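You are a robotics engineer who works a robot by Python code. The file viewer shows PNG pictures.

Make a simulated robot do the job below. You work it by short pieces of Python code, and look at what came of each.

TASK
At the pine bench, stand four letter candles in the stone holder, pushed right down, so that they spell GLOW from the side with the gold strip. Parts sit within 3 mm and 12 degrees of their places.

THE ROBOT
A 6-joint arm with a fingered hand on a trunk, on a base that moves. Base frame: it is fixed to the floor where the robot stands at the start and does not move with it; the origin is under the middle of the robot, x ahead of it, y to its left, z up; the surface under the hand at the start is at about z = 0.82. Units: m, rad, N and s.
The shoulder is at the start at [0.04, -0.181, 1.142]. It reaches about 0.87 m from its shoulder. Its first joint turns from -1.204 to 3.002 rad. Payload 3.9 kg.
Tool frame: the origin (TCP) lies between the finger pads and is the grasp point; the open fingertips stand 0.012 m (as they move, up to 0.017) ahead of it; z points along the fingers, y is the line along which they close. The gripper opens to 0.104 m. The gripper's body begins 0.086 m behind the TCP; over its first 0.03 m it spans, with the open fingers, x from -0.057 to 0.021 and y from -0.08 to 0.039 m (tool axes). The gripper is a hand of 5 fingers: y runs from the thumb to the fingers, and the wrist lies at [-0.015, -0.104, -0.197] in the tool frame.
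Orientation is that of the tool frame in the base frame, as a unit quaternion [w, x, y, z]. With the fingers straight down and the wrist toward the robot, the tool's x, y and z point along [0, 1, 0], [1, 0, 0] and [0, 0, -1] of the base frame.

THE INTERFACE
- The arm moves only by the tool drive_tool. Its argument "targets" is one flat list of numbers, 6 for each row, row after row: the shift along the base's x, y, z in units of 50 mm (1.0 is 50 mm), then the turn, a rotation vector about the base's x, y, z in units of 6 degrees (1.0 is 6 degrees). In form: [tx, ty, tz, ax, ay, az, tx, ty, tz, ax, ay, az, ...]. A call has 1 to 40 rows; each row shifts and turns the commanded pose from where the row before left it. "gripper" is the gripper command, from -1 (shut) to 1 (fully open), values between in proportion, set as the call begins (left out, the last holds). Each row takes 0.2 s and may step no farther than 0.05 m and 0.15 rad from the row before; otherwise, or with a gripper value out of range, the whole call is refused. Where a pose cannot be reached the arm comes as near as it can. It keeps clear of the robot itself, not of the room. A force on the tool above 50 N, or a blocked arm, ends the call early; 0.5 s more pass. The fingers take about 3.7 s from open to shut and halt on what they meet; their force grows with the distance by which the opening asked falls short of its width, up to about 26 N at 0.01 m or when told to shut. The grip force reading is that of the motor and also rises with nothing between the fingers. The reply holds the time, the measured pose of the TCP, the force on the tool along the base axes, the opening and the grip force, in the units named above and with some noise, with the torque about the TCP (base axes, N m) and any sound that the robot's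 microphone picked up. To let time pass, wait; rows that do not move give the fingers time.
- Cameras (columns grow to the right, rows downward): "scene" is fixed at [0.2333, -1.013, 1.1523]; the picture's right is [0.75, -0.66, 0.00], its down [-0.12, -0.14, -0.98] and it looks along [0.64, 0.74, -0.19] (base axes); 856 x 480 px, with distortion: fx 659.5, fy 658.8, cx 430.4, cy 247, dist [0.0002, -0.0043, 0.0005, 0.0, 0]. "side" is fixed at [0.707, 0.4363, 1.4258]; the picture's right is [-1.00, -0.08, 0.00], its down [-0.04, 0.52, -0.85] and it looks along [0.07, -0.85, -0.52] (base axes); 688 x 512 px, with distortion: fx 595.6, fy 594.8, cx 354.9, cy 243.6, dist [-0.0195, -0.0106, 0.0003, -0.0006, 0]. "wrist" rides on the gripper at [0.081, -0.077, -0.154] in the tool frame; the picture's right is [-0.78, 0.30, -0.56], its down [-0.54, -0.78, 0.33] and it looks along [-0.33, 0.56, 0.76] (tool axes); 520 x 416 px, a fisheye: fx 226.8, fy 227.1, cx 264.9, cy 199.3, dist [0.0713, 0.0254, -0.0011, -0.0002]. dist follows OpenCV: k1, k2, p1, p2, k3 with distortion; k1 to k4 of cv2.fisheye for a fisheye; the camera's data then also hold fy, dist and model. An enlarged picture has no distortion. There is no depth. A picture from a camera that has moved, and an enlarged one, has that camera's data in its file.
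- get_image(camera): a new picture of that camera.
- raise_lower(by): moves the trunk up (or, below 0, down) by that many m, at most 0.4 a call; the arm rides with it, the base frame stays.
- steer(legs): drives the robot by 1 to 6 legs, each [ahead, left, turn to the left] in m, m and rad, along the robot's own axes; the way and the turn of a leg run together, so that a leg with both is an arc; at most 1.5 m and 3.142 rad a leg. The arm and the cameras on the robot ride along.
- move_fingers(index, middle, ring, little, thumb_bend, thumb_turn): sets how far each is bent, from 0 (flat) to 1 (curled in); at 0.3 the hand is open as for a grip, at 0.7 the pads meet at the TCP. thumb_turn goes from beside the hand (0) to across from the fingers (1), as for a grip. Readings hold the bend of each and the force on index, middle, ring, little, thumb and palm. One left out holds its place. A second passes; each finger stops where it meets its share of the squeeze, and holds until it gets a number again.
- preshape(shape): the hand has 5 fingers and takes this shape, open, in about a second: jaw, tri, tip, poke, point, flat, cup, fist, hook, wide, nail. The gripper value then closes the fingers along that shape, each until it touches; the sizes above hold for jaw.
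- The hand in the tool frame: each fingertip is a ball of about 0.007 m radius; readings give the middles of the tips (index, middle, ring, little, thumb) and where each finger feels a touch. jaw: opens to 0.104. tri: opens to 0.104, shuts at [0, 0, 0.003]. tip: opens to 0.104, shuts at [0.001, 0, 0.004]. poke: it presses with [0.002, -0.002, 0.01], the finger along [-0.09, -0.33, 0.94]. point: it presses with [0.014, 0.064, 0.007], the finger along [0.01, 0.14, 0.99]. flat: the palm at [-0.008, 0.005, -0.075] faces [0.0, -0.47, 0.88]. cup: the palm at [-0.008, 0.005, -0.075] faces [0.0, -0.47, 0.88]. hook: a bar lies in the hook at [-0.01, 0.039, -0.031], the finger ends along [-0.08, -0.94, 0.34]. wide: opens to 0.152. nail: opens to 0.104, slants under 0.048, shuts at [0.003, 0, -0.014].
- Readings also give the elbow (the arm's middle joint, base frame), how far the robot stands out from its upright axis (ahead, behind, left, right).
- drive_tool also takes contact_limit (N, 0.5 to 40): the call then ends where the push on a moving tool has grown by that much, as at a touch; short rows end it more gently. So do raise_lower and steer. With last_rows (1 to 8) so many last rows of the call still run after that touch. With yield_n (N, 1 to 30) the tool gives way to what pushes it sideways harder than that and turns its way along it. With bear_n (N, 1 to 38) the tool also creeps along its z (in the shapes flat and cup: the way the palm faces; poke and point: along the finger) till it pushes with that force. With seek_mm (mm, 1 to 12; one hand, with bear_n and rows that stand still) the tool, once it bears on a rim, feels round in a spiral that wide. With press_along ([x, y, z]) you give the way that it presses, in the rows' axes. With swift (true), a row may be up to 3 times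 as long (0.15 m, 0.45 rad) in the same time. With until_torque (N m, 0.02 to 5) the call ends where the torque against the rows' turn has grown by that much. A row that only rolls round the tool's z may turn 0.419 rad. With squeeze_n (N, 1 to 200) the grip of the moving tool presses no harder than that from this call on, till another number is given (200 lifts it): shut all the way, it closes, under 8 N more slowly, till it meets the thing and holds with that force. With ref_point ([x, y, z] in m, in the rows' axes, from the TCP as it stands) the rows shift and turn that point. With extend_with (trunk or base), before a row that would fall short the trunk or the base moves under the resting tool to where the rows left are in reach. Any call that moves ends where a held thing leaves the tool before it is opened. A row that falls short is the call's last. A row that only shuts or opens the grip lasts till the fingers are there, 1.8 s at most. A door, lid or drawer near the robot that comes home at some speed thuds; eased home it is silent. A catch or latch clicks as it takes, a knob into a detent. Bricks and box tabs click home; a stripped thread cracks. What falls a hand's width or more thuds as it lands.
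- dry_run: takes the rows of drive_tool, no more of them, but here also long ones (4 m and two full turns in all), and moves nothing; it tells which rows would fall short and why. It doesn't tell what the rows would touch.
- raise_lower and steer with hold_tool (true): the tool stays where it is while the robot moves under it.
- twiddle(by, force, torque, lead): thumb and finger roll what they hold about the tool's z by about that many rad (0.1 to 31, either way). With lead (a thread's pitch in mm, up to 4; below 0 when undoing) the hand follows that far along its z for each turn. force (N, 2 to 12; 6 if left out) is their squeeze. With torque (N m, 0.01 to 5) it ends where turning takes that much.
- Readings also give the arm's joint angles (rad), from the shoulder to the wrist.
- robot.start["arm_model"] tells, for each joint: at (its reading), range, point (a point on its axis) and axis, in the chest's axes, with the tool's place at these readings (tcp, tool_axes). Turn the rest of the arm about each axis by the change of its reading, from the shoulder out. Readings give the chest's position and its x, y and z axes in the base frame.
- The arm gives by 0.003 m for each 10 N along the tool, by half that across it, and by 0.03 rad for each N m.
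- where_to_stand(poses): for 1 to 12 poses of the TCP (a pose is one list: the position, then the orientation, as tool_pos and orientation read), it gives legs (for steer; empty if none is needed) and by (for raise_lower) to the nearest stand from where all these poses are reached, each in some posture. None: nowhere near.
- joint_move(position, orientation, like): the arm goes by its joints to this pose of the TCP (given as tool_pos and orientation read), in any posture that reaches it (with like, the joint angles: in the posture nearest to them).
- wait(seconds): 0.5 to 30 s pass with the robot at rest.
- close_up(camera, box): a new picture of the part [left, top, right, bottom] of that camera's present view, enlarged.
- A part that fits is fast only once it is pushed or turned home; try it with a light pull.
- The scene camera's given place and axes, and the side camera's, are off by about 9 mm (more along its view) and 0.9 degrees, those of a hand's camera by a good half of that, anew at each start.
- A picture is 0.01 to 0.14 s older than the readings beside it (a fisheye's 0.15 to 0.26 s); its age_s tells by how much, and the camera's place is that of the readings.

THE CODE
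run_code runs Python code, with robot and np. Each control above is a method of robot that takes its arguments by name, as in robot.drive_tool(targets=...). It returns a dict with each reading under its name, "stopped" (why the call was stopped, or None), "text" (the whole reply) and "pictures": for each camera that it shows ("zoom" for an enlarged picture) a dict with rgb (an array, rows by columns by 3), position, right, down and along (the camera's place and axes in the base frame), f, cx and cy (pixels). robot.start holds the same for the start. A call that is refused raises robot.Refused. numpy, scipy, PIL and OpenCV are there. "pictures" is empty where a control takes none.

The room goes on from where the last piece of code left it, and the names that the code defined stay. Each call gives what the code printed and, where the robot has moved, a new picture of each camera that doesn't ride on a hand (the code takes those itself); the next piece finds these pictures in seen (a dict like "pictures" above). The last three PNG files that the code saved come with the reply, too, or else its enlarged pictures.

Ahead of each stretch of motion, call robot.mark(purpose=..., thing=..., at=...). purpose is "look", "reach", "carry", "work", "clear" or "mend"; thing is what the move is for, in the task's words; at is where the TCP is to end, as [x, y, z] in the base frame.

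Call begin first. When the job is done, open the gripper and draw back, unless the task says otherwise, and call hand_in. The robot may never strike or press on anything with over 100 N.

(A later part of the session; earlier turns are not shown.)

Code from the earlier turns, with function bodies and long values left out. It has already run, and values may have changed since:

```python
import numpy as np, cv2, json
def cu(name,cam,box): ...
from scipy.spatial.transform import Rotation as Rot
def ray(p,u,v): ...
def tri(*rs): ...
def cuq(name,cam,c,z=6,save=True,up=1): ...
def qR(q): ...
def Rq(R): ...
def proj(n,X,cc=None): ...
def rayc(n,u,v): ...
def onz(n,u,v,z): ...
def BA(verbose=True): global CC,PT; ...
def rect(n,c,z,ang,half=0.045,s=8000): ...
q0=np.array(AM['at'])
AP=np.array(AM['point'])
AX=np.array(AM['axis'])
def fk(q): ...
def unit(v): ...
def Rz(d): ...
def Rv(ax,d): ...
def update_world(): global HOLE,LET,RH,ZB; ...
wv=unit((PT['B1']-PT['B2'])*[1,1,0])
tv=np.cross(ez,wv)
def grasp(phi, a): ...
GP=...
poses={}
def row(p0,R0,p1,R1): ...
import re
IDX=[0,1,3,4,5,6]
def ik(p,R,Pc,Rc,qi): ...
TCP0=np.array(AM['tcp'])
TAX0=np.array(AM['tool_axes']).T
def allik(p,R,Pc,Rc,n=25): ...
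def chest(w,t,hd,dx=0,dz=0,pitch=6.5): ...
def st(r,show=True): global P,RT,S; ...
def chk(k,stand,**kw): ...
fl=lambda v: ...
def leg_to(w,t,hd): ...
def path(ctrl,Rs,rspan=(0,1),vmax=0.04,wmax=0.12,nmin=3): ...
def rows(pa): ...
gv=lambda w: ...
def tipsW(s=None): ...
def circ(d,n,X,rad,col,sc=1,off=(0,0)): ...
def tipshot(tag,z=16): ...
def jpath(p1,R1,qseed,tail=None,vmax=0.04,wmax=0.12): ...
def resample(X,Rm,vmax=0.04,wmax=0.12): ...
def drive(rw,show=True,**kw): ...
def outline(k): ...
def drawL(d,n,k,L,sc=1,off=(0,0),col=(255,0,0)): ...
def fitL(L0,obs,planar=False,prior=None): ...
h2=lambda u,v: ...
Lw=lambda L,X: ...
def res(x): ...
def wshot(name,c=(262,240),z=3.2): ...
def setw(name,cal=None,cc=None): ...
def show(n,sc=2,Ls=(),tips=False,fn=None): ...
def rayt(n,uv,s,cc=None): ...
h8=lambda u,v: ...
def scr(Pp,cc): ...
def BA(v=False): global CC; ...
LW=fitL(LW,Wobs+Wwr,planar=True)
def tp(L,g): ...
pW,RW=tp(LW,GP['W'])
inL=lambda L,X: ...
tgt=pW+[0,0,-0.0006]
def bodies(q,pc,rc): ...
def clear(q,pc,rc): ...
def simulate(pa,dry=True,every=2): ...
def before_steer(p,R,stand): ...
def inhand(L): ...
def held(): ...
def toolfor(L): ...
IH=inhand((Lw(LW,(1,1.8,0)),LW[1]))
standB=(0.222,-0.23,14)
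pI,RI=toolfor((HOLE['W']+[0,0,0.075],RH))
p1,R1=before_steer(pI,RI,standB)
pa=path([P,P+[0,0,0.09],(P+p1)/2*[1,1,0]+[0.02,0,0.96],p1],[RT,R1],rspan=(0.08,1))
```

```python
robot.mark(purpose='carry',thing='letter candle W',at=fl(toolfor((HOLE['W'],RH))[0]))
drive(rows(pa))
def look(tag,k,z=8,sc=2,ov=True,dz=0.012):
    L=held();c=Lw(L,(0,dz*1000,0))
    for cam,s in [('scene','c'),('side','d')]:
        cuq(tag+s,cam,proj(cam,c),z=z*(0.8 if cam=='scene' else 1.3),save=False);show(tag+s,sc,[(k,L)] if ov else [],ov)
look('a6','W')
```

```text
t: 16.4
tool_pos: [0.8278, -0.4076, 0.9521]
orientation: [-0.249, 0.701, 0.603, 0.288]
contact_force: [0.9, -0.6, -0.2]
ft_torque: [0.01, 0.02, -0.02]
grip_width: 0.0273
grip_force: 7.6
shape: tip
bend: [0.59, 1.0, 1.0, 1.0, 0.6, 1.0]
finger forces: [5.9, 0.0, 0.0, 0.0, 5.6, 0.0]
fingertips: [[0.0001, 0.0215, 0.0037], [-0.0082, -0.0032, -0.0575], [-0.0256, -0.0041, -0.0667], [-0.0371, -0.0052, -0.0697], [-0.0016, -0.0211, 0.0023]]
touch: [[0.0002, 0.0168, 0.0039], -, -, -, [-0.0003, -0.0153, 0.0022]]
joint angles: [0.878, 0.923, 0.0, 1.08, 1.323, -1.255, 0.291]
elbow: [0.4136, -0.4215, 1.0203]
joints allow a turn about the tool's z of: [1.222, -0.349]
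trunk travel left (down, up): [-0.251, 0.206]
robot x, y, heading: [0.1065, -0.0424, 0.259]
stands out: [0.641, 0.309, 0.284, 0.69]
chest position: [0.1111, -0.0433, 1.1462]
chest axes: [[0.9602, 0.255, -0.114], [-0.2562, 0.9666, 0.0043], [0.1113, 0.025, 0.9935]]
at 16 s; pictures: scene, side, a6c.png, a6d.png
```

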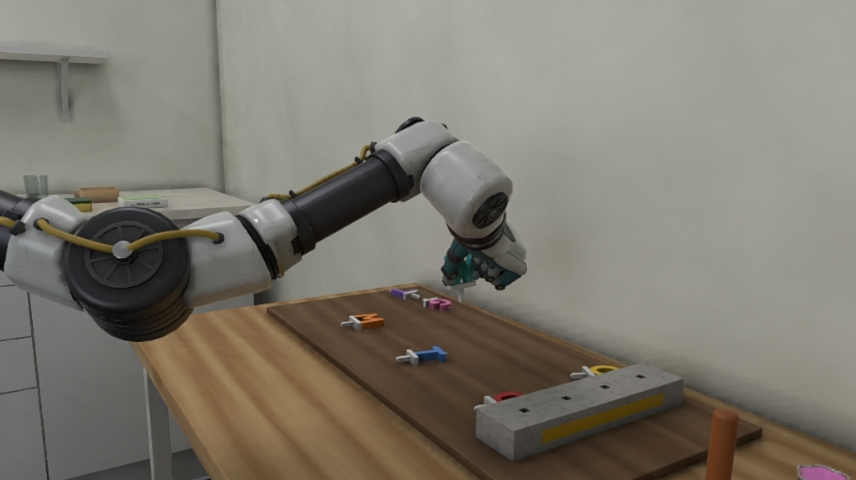

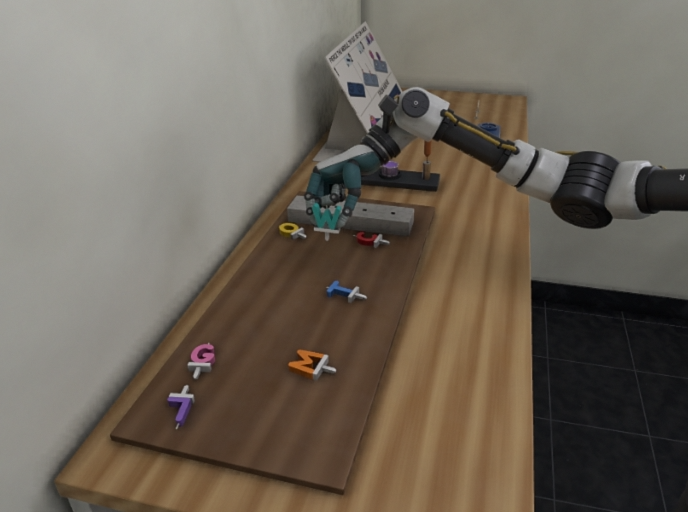

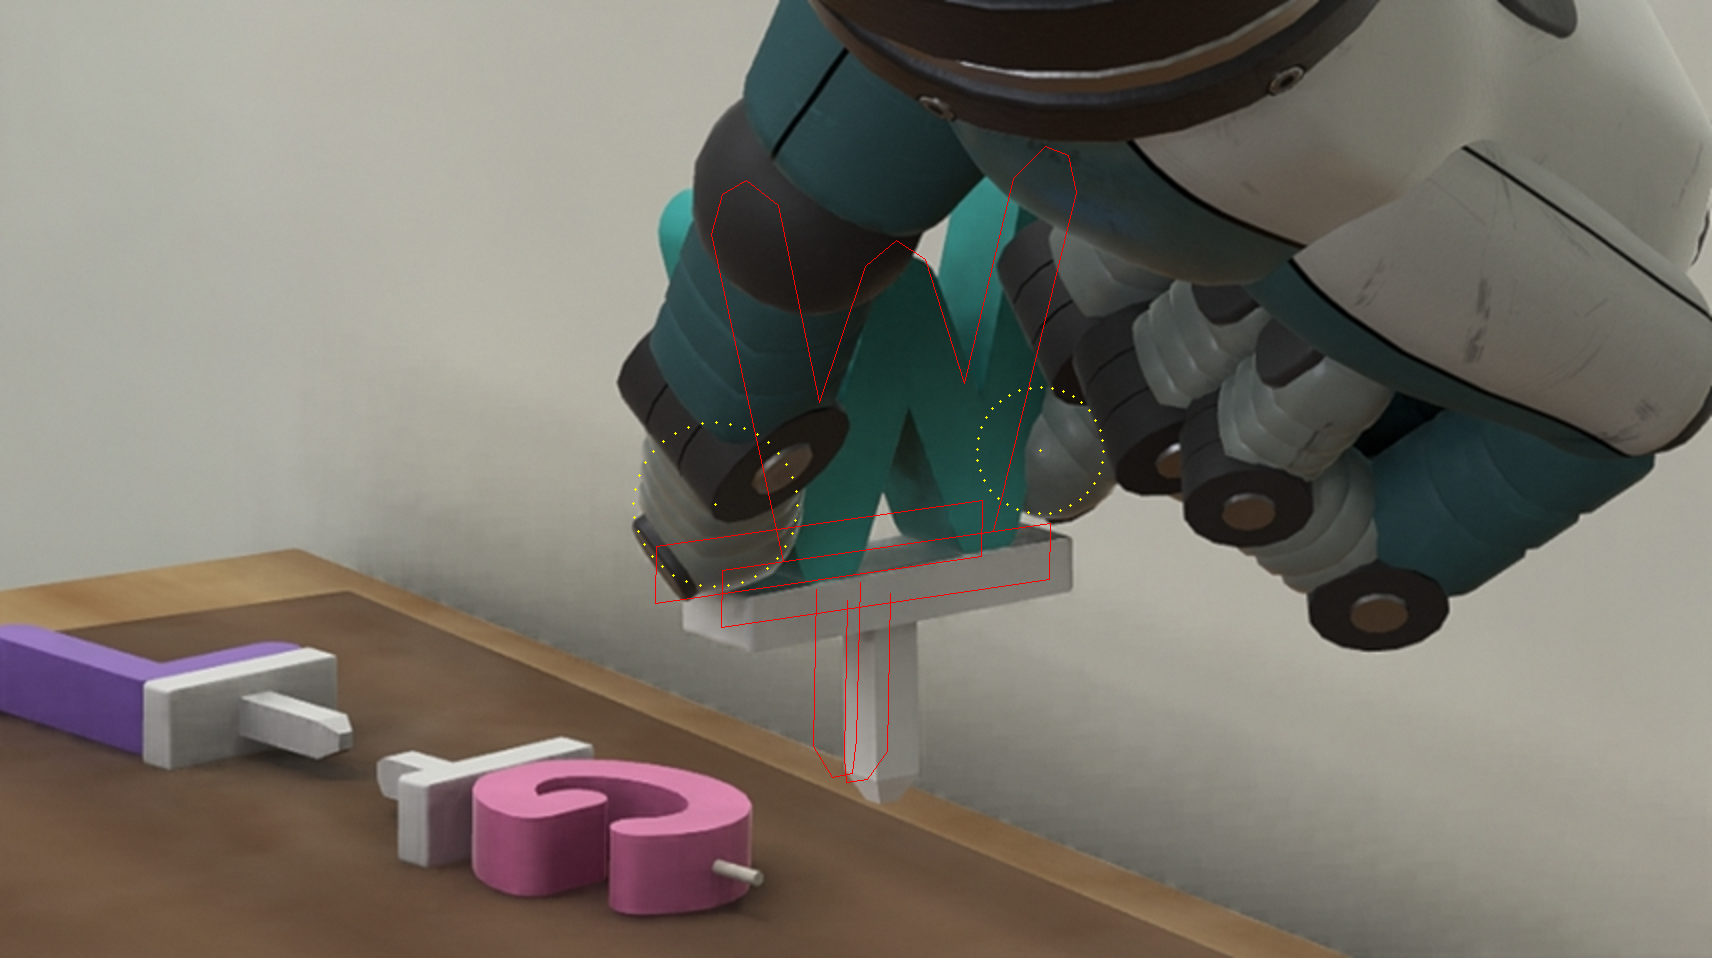

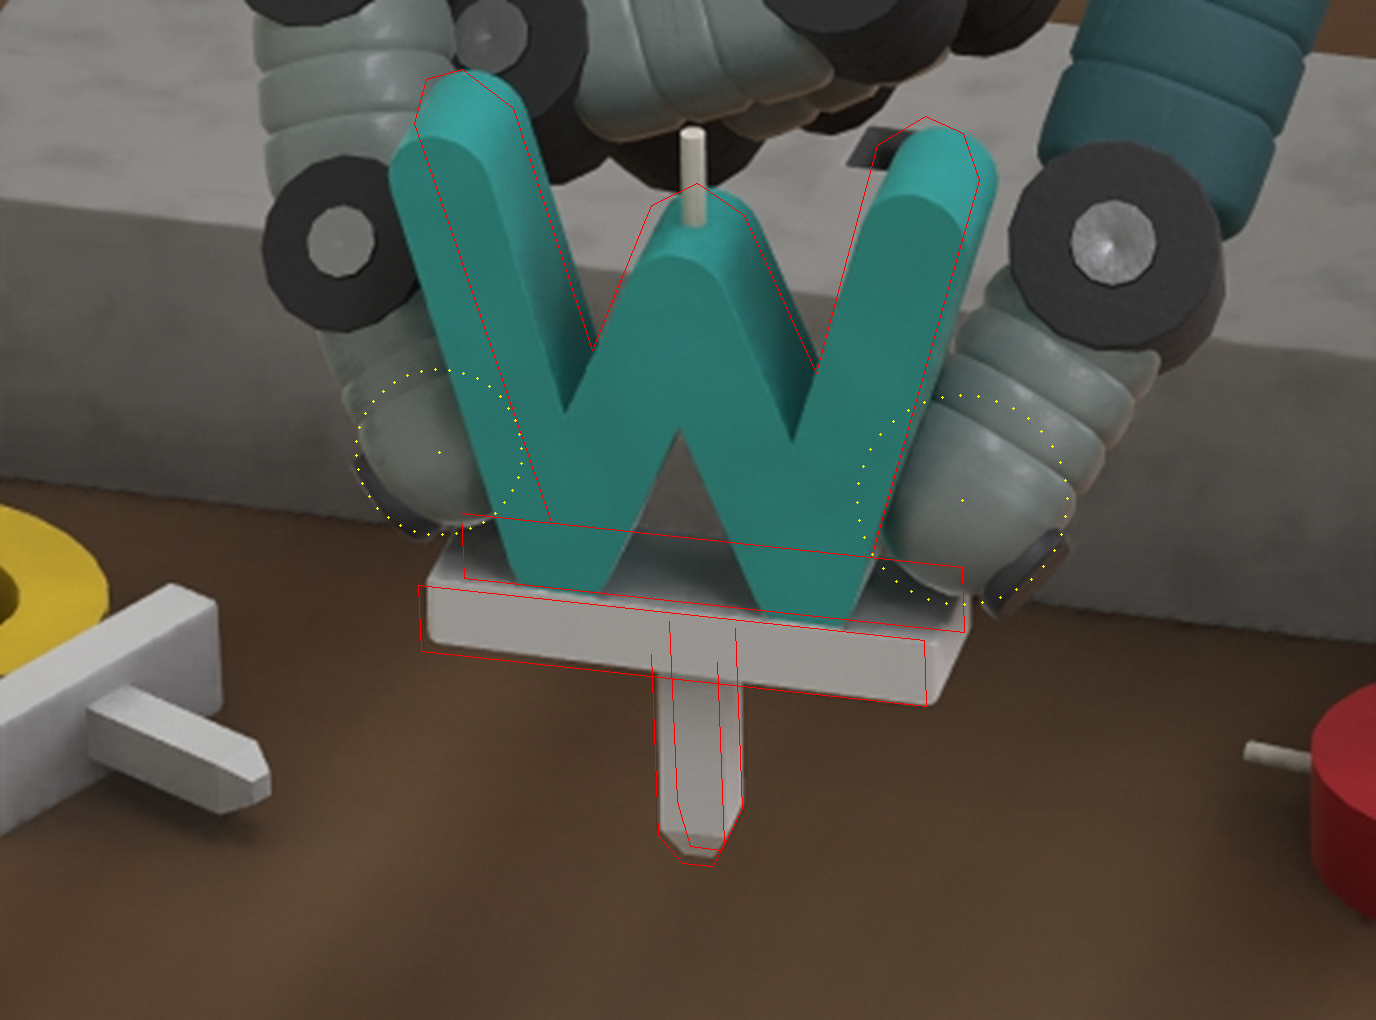

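```python
def report(L,k):
    print('letter rel. to its place (r,u,n mm):',((L[0]-HOLE[k])@RH*1000).round(2),'peg tip',((Lw(L,(0,-20,0))-HOLE[k])@RH*1000).round(2),'rot deg',np.degrees(Rot.from_matrix(RH.T@L[1]).as_rotvec()).round(2))
def ob(n,*a): return [(n,X,h2(*uv)) for X,uv in a]
L=fitL(held(),ob('a6d',((20.8,0,-6),(427,641)),((20.8,6,-6),(425,578)),((-20.8,0,-6),(935,708)),((-20.8,6,-6),(935,642)),((9.2,22.2,-6),(565,413)),((-9.2,22.2,-6),(794,442)),((0,22.4,-6),(679,428)),((0,46,0),(692,133)),((0,-20,-1.3),(698,856)))+
 ob('a6c',((20.8,0,6),(1073,589)),((20.8,6,6),(1073,536)),((-20.8,0,6),(752,652)),((-20.8,0,-6),(683,628)),((0,-20,0),(882,799)),((0,22.4,6),(909,408))))
IH=inhand(L);report(L,'W');print(inL(L,tipsW()[[0,4]]))
st(robot.steer(legs=leg_to(*standB)))
report(held(),'W')
look('a7','W',z=6,dz=-0.02)
```

```text
fit [ 0.0001 -0.0036 -0.0014 -0.0207 -0.029   0.0233] res mm [ 0.06 -0.05  0.1  -0.16 -0.07 -0.33 -0.05 -0.22 -0.05  0.36 -0.23  0.25 -0.12  0.09  0.13 -0.2  -0.12 -0.2  -0.04  0.14 -0.09 -0.18 -0.17  0.16 -0.18  0.31
 -0.1  -0.14  0.19  0.1 ]
letter rel. to its place (r,u,n mm): [-102.21   72.27 -215.82] peg tip [-101.72   52.28 -215.5 ] rot deg [-0.94  2.06  1.39]
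[[ 21.2638  13.8413   0.1893]
 [-21.372   14.7167   1.2088]]
t: 18.9
tool_pos: [0.8941, -0.6406, 0.9535]
orientation: [-0.247, 0.705, 0.599, 0.288]
contact_force: [0.3, -0.3, -0.3]
ft_torque: [0.0, 0.0, 0.01]
grip_width: 0.028
grip_force: 6.8
shape: tip
bend: [0.59, 1.0, 1.0, 1.0, 0.6, 1.0]
finger forces: [5.9, 0.0, 0.0, 0.0, 5.7, 0.0]
fingertips: [[0.0012, 0.0214, 0.0035], [-0.0082, -0.0032, -0.0575], [-0.0256, -0.0041, -0.0667], [-0.0371, -0.0052, -0.0697], [-0.001, -0.0216, 0.0031]]
touch: [[0.0013, 0.0181, 0.0038], -, -, -, [0.0003, -0.0162, 0.0022]]
joint angles: [0.874, 0.925, 0.0, 1.086, 1.325, -1.255, 0.295]
elbow: [0.4762, -0.6454, 1.0234]
trunk travel left (down, up): [-0.251, 0.206]
robot x, y, heading: [0.1772, -0.2651, 0.246]
stands out: [0.641, 0.31, 0.29, 0.69]
chest position: [0.1813, -0.2659, 1.1468]
chest axes: [[0.9641, 0.24, -0.1141], [-0.241, 0.9705, 0.0048], [0.1119, 0.0228, 0.9935]]
letter rel. to its place (r,u,n mm): [-0.17 73.67  3.94] peg tip [ 0.29 53.67  4.32] rot deg [-1.1   1.4   1.29]
at 19 s; pictures: scene, side, a7c.png, a7d.png
```

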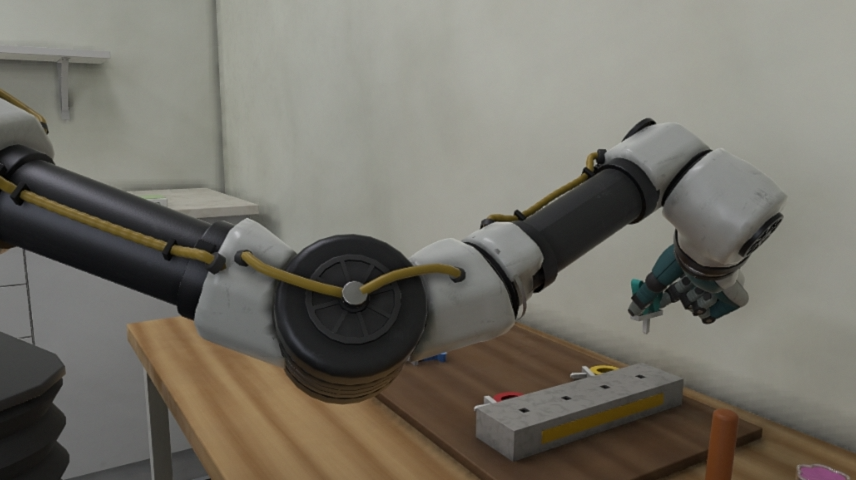

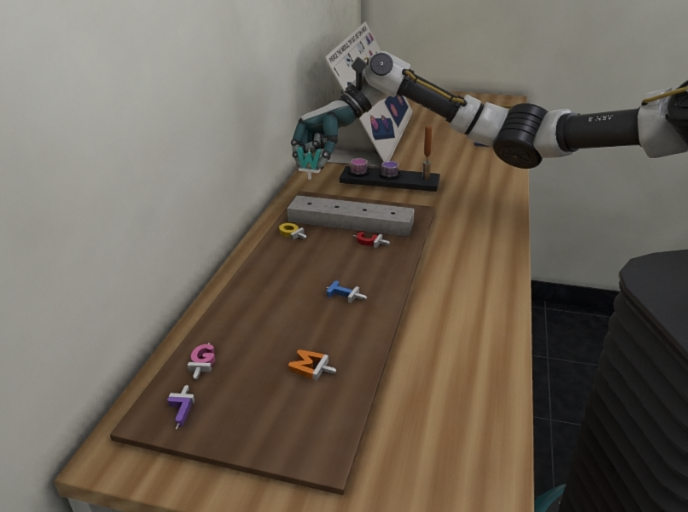

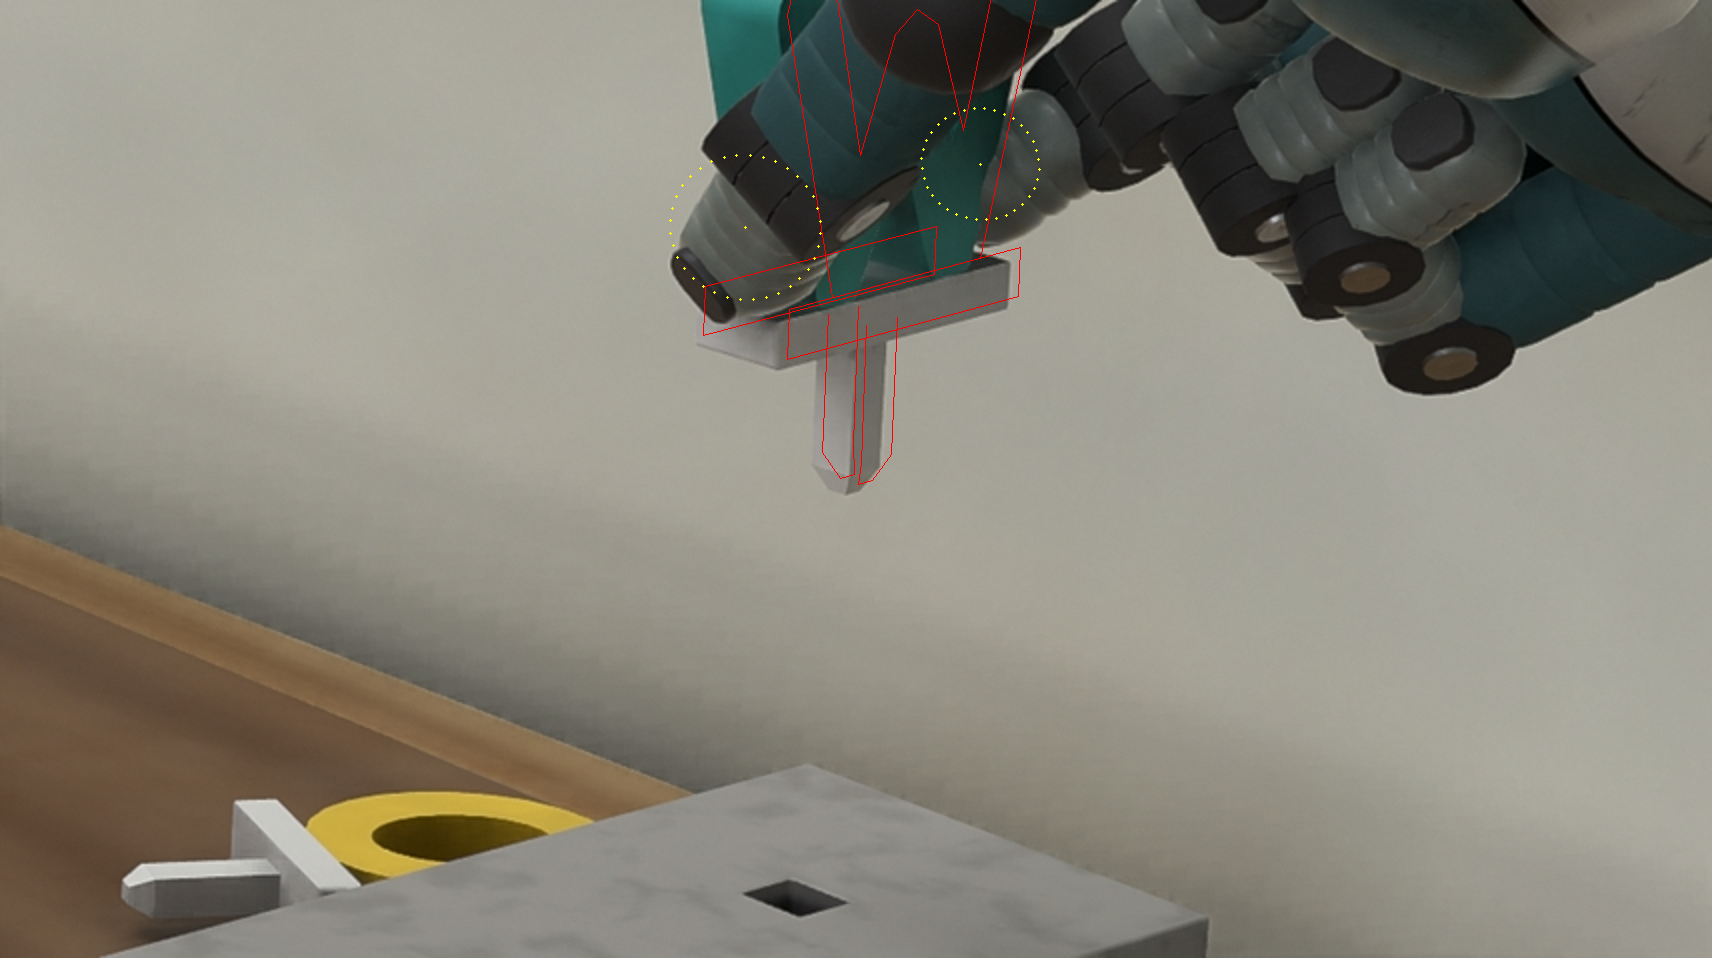

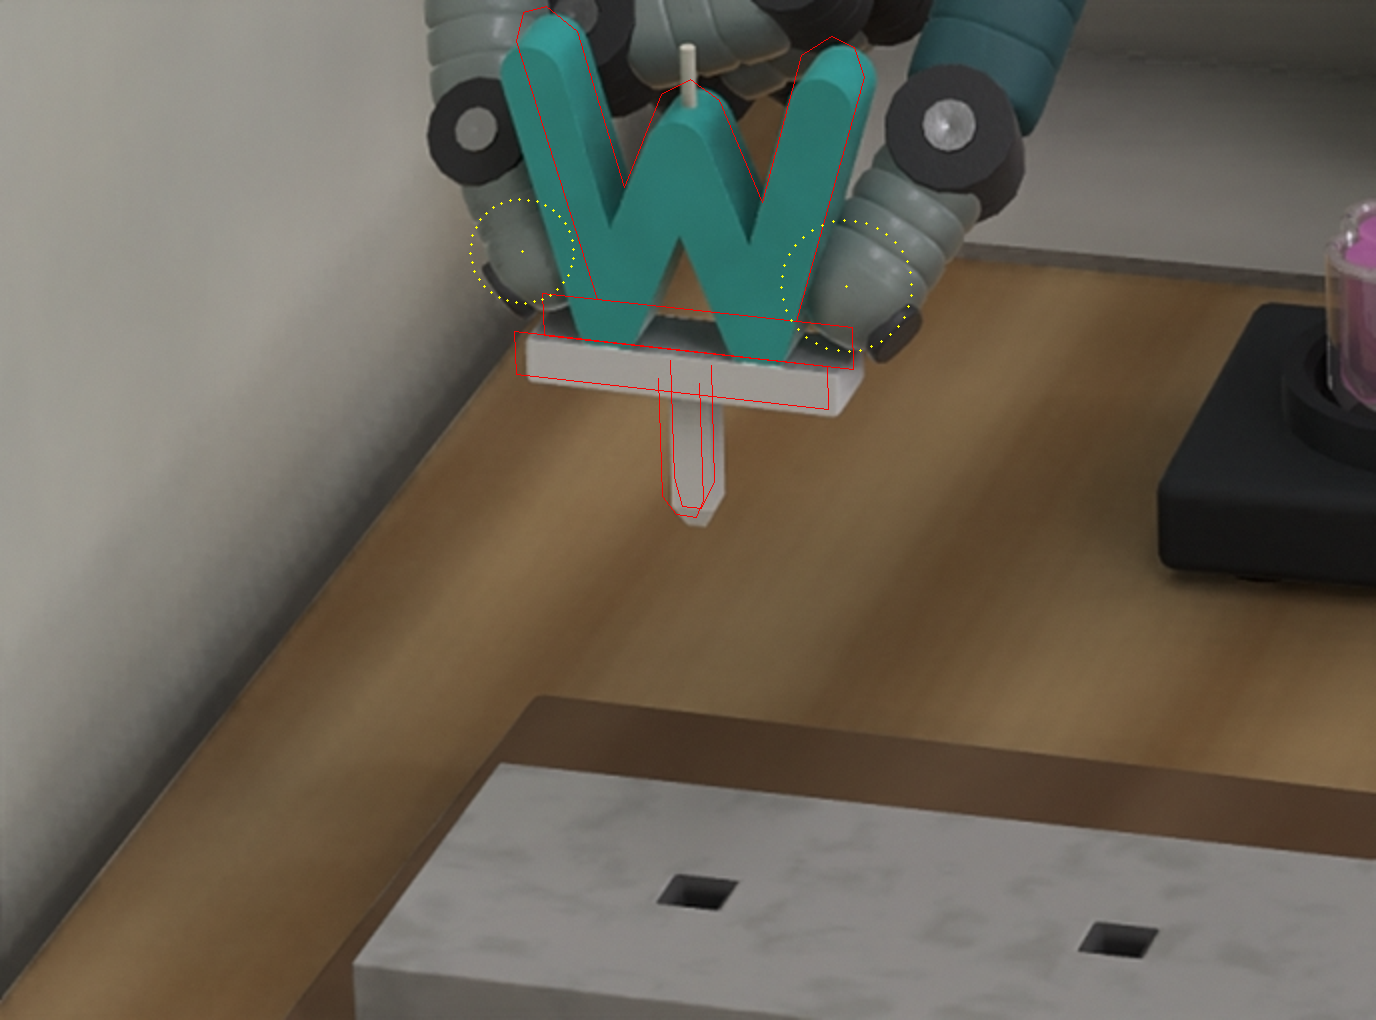

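```python
L=fitL(held(),ob('a7d',((20.8,0,-6),(527,380)),((20.8,6,-6),(525,337)),((-20.8,0,-6),(839,417)),((9.2,22.2,-6),(611,226)),((-9.2,22.2,-6),(749,245)),((0,22.4,-6),(680,237)),((0,46,0),(687,47)),((0,-20,-1.3),(698,526)))+
 ob('a7c',((20.8,0,6),(1009,307)),((20.8,6,6),(1010,259)),((-20.8,0,6),(777,370)),((-20.8,0,-6),(695,344)),((0,-20,0),(847,490))))
IH=inhand(L);report(L,'W')
print('hole now',(tri(rayc('a7c',*h2(795,898)),rayc('a7d',*h2(698,892)))[0]-HOLE['W'])*1000)
print('hole corners',[inL((HOLE['W'],RH),onz('a7c',*h2(*c),HOLE['W'][2])).round(1) for c in [(742,893),(790,879),(848,902),(800,917)]])
p1,R1=toolfor((HOLE['W']+[0,0,0.0235],RH))
pa=path([P,p1+[0,0,0.02],p1],[RT,R1],rspan=(0,0.7),vmax=0.015)
drive(rows(pa)+[0]*6)
report(held(),'W')
look('a8','W',z=9,dz=0.006,ov=False)
```

```text
fit [-0.0015  0.0002 -0.0009  0.0215 -0.003  -0.001 ] res mm [ 0.13  0.1   0.21  0.12  0.04 -0.14 -0.12  0.63  0.01  0.15 -0.07  0.01  0.24 -0.13 -0.18 -0.2   0.14 -0.03  0.4  -0.12  0.15 -0.03 -0.07 -0.02 -0.33 -0.3 ]
letter rel. to its place (r,u,n mm): [-1.65 72.79  3.94] peg tip [-1.2  52.79  3.88] rot deg [0.14 1.33 1.28]
hole now [0.0457 0.0326 0.1071]
hole corners [array([-4.2,  0. , -4.5]), array([ 4.4,  0. , -4.6]), array([4.5, 0. , 4.1]), array([-4.3,  0. ,  4.3])]
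t: 20.4
tool_pos: [0.8954, -0.6364, 0.9041]
orientation: [-0.25, 0.715, 0.587, 0.286]
contact_force: [-0.6, 0.3, -0.8]
ft_torque: [0.0, 0.02, 0.0]
grip_width: 0.028
grip_force: 8.2
shape: tip
bend: [0.59, 1.0, 1.0, 1.0, 0.6, 1.0]
finger forces: [6.0, 0.1, 0.0, 0.0, 5.8, 0.0]
fingertips: [[0.0012, 0.0214, 0.0035], [-0.0082, -0.0032, -0.0575], [-0.0256, -0.0041, -0.0667], [-0.0371, -0.0052, -0.0697], [0.0004, -0.0214, 0.0033]]
touch: [[0.001, 0.0157, 0.003], -, -, -, [0.0007, -0.0163, 0.0018]]
joint angles: [0.815, 0.887, 0.0, 1.045, 1.316, -1.18, 0.262]
elbow: [0.4769, -0.6396, 1.0028]
joints allow a turn about the tool's z of: [1.222, -0.349]
trunk travel left (down, up): [-0.251, 0.206]
robot x, y, heading: [0.1772, -0.2651, 0.246]
stands out: [0.645, 0.31, 0.29, 0.684]
chest position: [0.1811, -0.2654, 1.1468]
chest axes: [[0.9641, 0.24, -0.114], [-0.241, 0.9705, 0.0043], [0.1117, 0.0233, 0.9935]]
letter rel. to its place (r,u,n mm): [-1.3  23.41 -0.46] peg tip [-1.22  3.41 -0.52] rot deg [ 0.19 -0.18  0.23]
at 20 s; pictures: scene, side, a8c.png, a8d.png
```

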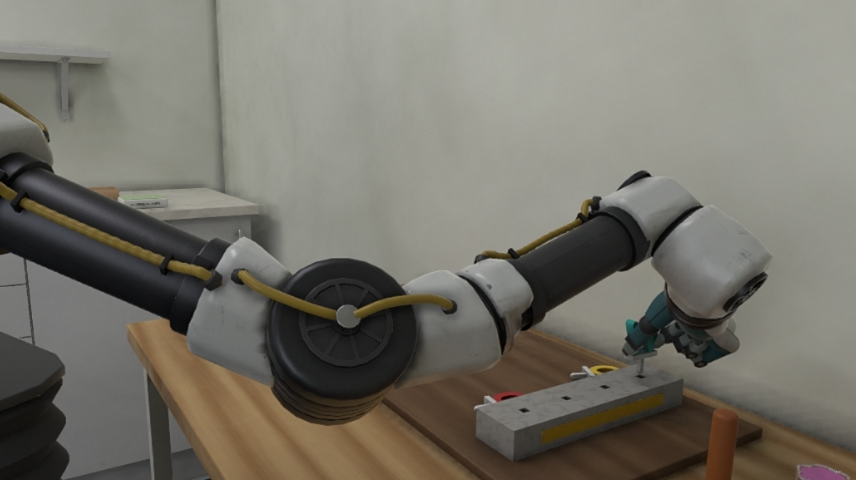

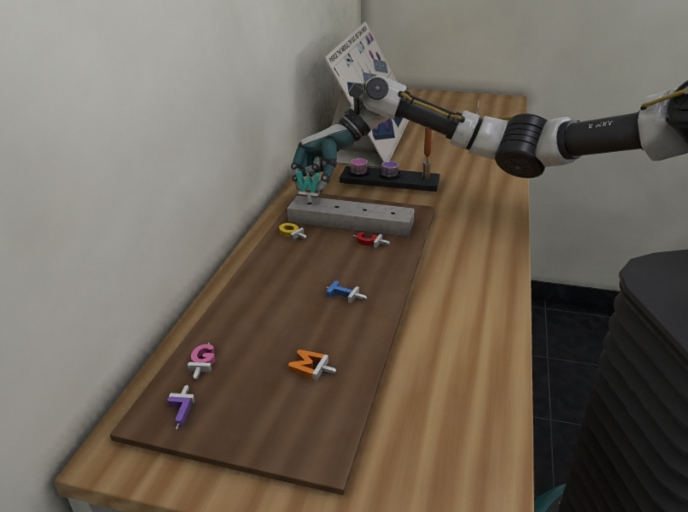

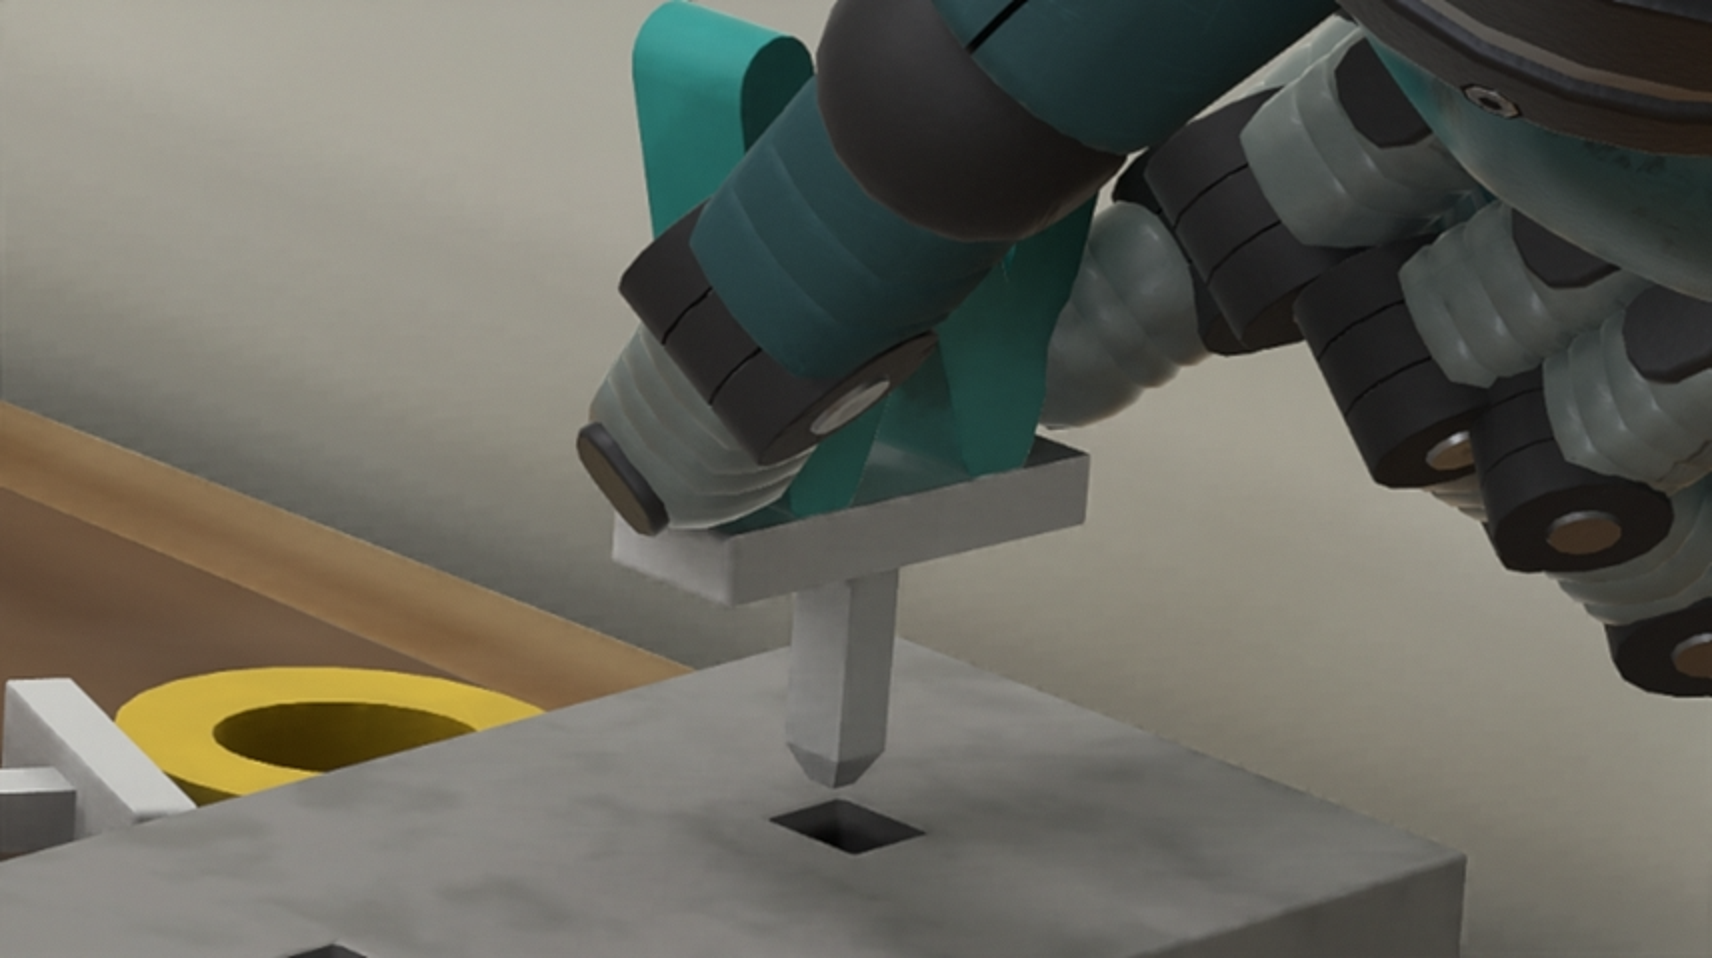

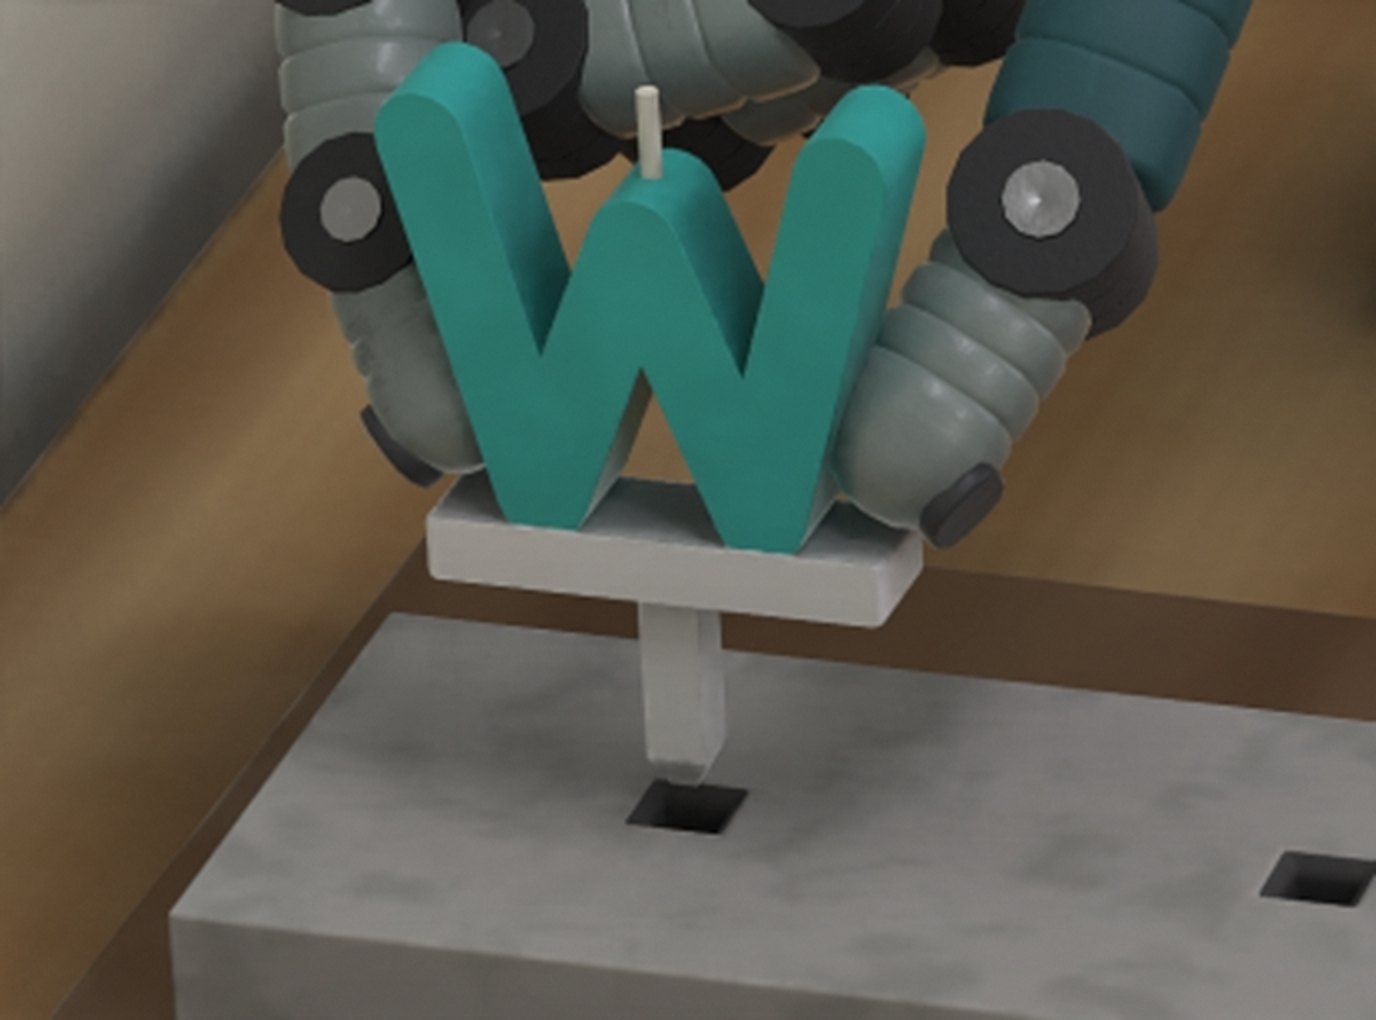

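```python
L=fitL(held(),ob('a8d',((20.8,0,-6),(429,578)),((20.8,6,-6),(426,515)),((-20.8,0,-6),(880,629)),((-20.8,6,-6),(878,565)),((9.2,22.2,-6),(540,357)),((-9.2,22.2,-6),(743,379)),((0,22.4,-6),(641,366)),((0,46,0),(646,91)))+
 ob('a8c',((20.8,0,6),(1086,522)),((20.8,6,6),(1090,454)),((-20.8,0,6),(730,606)),((-20.8,6,6),(733,538)),((-20.8,0,-6),(611,560)),((0,-20,0),(834,781))))
IH=inhand(L);report(L,'W')
def F(): 
    f=np.array(S.get('mean force',S['contact_force']));print('t',S['t'],'F(r,u,n)',(f@RH).round(1),'T',(np.array(S['ft_torque'])@RH).round(2),'ff',S['finger forces'],'w',S['grip_width'],[l for l in S['text'].split('\n') if not re.match(r"(t|tool_pos|orientation|contact_force|mean force|ft_torque|grip_\w+|shape|bend|finger forces|fingertips|touch|joint angles|elbow|joints allow.*|trunk travel.*|robot x.*|stands out|chest \w+):",l)])
robot.mark(purpose='work',thing='letter candle W',at=fl(toolfor((HOLE['W'],RH))[0]))
p1,R1=toolfor((HOLE['W']+[0,0,0.0195],RH))
rw=row(P,RT,p1,R1)+[0,0,-0.003/0.05,0,0,0]*7
drive(rw,show=False,contact_limit=6);F();report(held(),'W')
look('a9','W',z=9,dz=0.012,ov=False)
```

```text
fit [ 0.0011  0.0007  0.0003  0.0083  0.0162 -0.0151] res mm [ 0.02  0.07 -0.1   0.14  0.18 -0.14  0.08 -0.02  0.    0.29 -0.07  0.19 -0.02  0.23  0.23 -0.17  0.2   0.02  0.41 -0.25 -0.12  0.16  0.14 -0.25 -0.    0.03
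 -0.26 -0.23]
letter rel. to its place (r,u,n mm): [-0.34 23.73 -1.29] peg tip [-0.6   3.74 -1.48] rot deg [ 0.51 -1.04 -0.76]
t 22.4 F(r,u,n) [ 0.4  2.5 -0.2] T [-0.01  0.03  0.01] ff [5.7, 0.1, 0.0, 0.0, 5.7, 0.1] w 0.0286 []
letter rel. to its place (r,u,n mm): [0.19 0.61 0.5 ] peg tip [  0.18 -19.39   0.46] rot deg [ 0.1  -0.   -0.05]
at 22 s; pictures: scene, side, a9c.png, a9d.png
```

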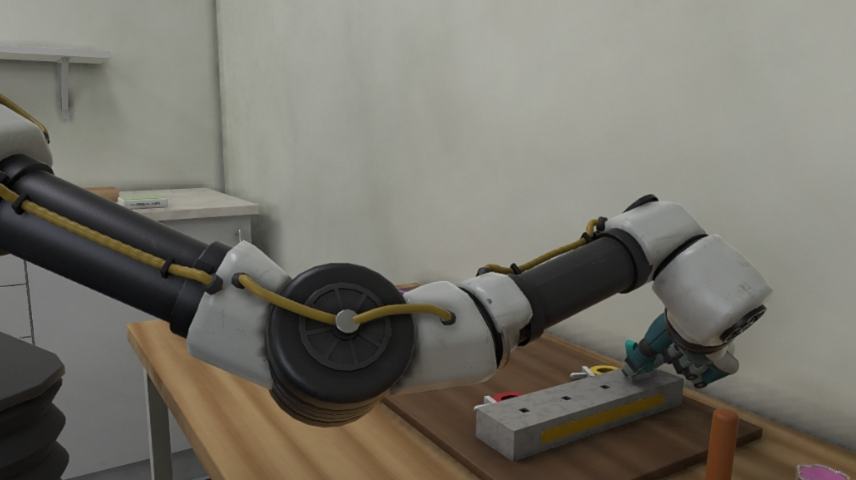

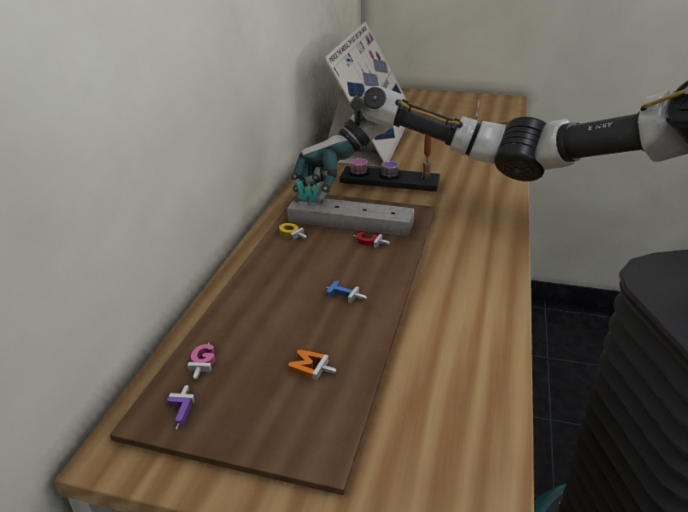

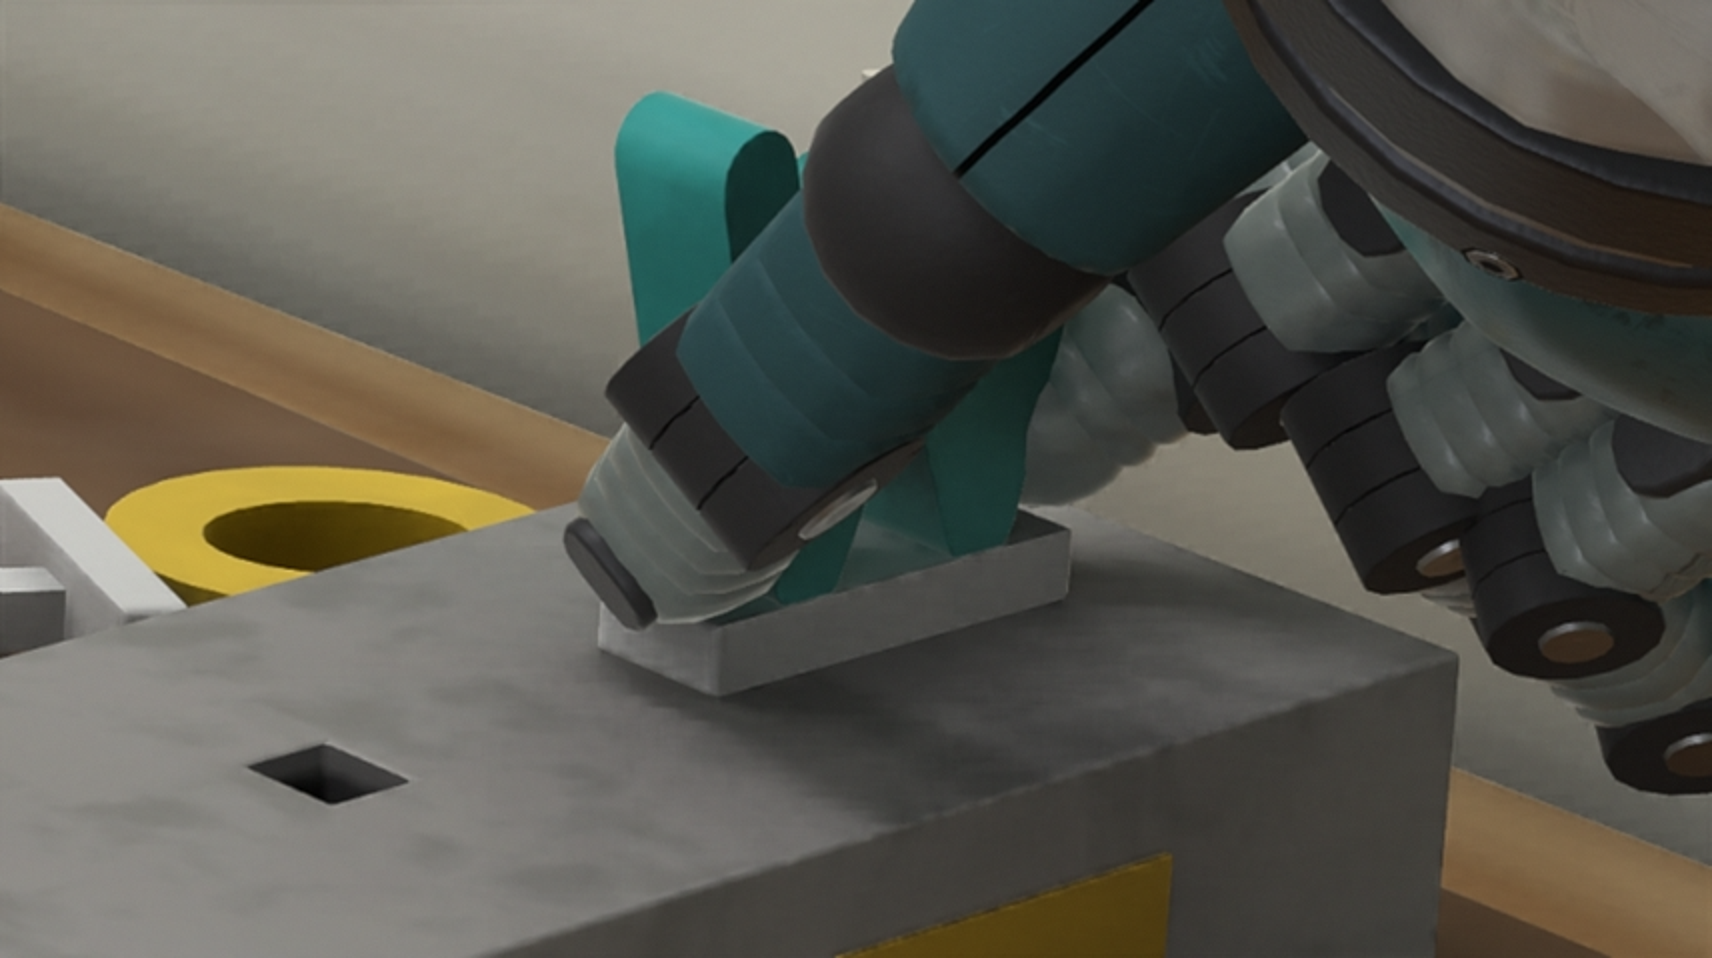

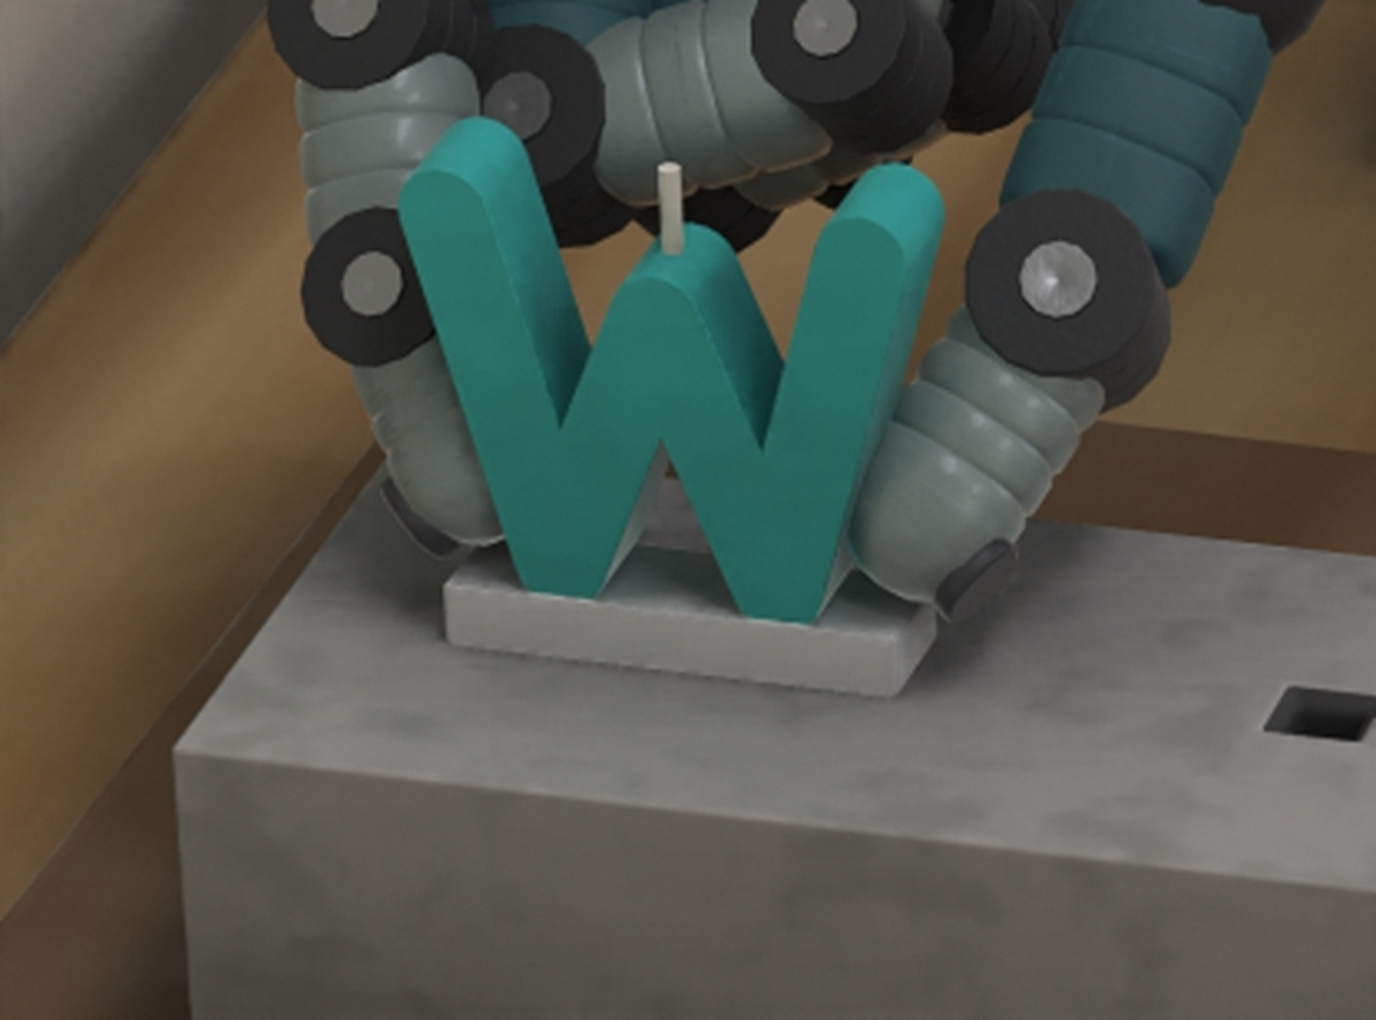

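```python
L=fitL(held(),ob('a9d',((20.8,0,-6),(446,645)),((20.8,6,-6),(443,583)),((-20.8,0,-6),(899,698)),((-20.8,6,-6),(897,634)),((9.2,22.2,-6),(560,428)),((-9.2,22.2,-6),(763,451)),((0,22.4,-6),(661,438)),((0,46,0),(668,167)))+
 ob('a9c',((20.8,0,6),(1068,597)),((20.8,6,6),(1071,529)),((-20.8,0,6),(718,697)),((-20.8,6,6),(721,628)),((-20.8,0,-6),(597,645))))
report(L,'W')
```

```text
fit [-0.0001  0.001  -0.0002  0.0241  0.0006  0.0013] res mm [ 0.06  0.12  0.04  0.18 -0.09 -0.22 -0.11 -0.01  0.06  0.28 -0.08  0.12  0.01  0.15  0.28 -0.28 -0.06 -0.    0.29 -0.18 -0.16  0.07  0.15 -0.17 -0.   -0.03]
letter rel. to its place (r,u,n mm): [-0.08  0.38 -0.49] peg tip [ -0.19 -19.62  -1.  ] rot deg [ 1.46  0.07 -0.3 ]
at 22 s; pictures: none, as the robot has not moved
```

```python
IH=inhand(L)
drive([0,0,-0.001/0.05,0,0,0]*4+[0]*12,show=False,contact_limit=8);F();report(held(),'W')
def seat(tag,k,z=12,ov=True):
    L=(HOLE[k],RH);c=Lw(L,(0,14,0))
    for cam,s in [('scene','c'),('side','d')]:
        cuq(tag+s,cam,proj(cam,c),z=z*(0.8 if cam=='scene' else 1.1),save=False);show(tag+s,2,[(k,L)] if ov else [])
seat('a10','W')
```

```text
t 23.8 F(r,u,n) [-0.7  7.4 -0.7] T [0.06 0.01 0.11] ff [15.1, 0.0, 0.0, 0.0, 15.2, 0.0] w 0.0288 []
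letter rel. to its place (r,u,n mm): [-0.37 -2.03 -1.  ] peg tip [ -0.24 -22.02  -1.49] rot deg [1.4  0.25 0.39]
at 24 s; pictures: scene, side, a10c.png, a10d.png
```

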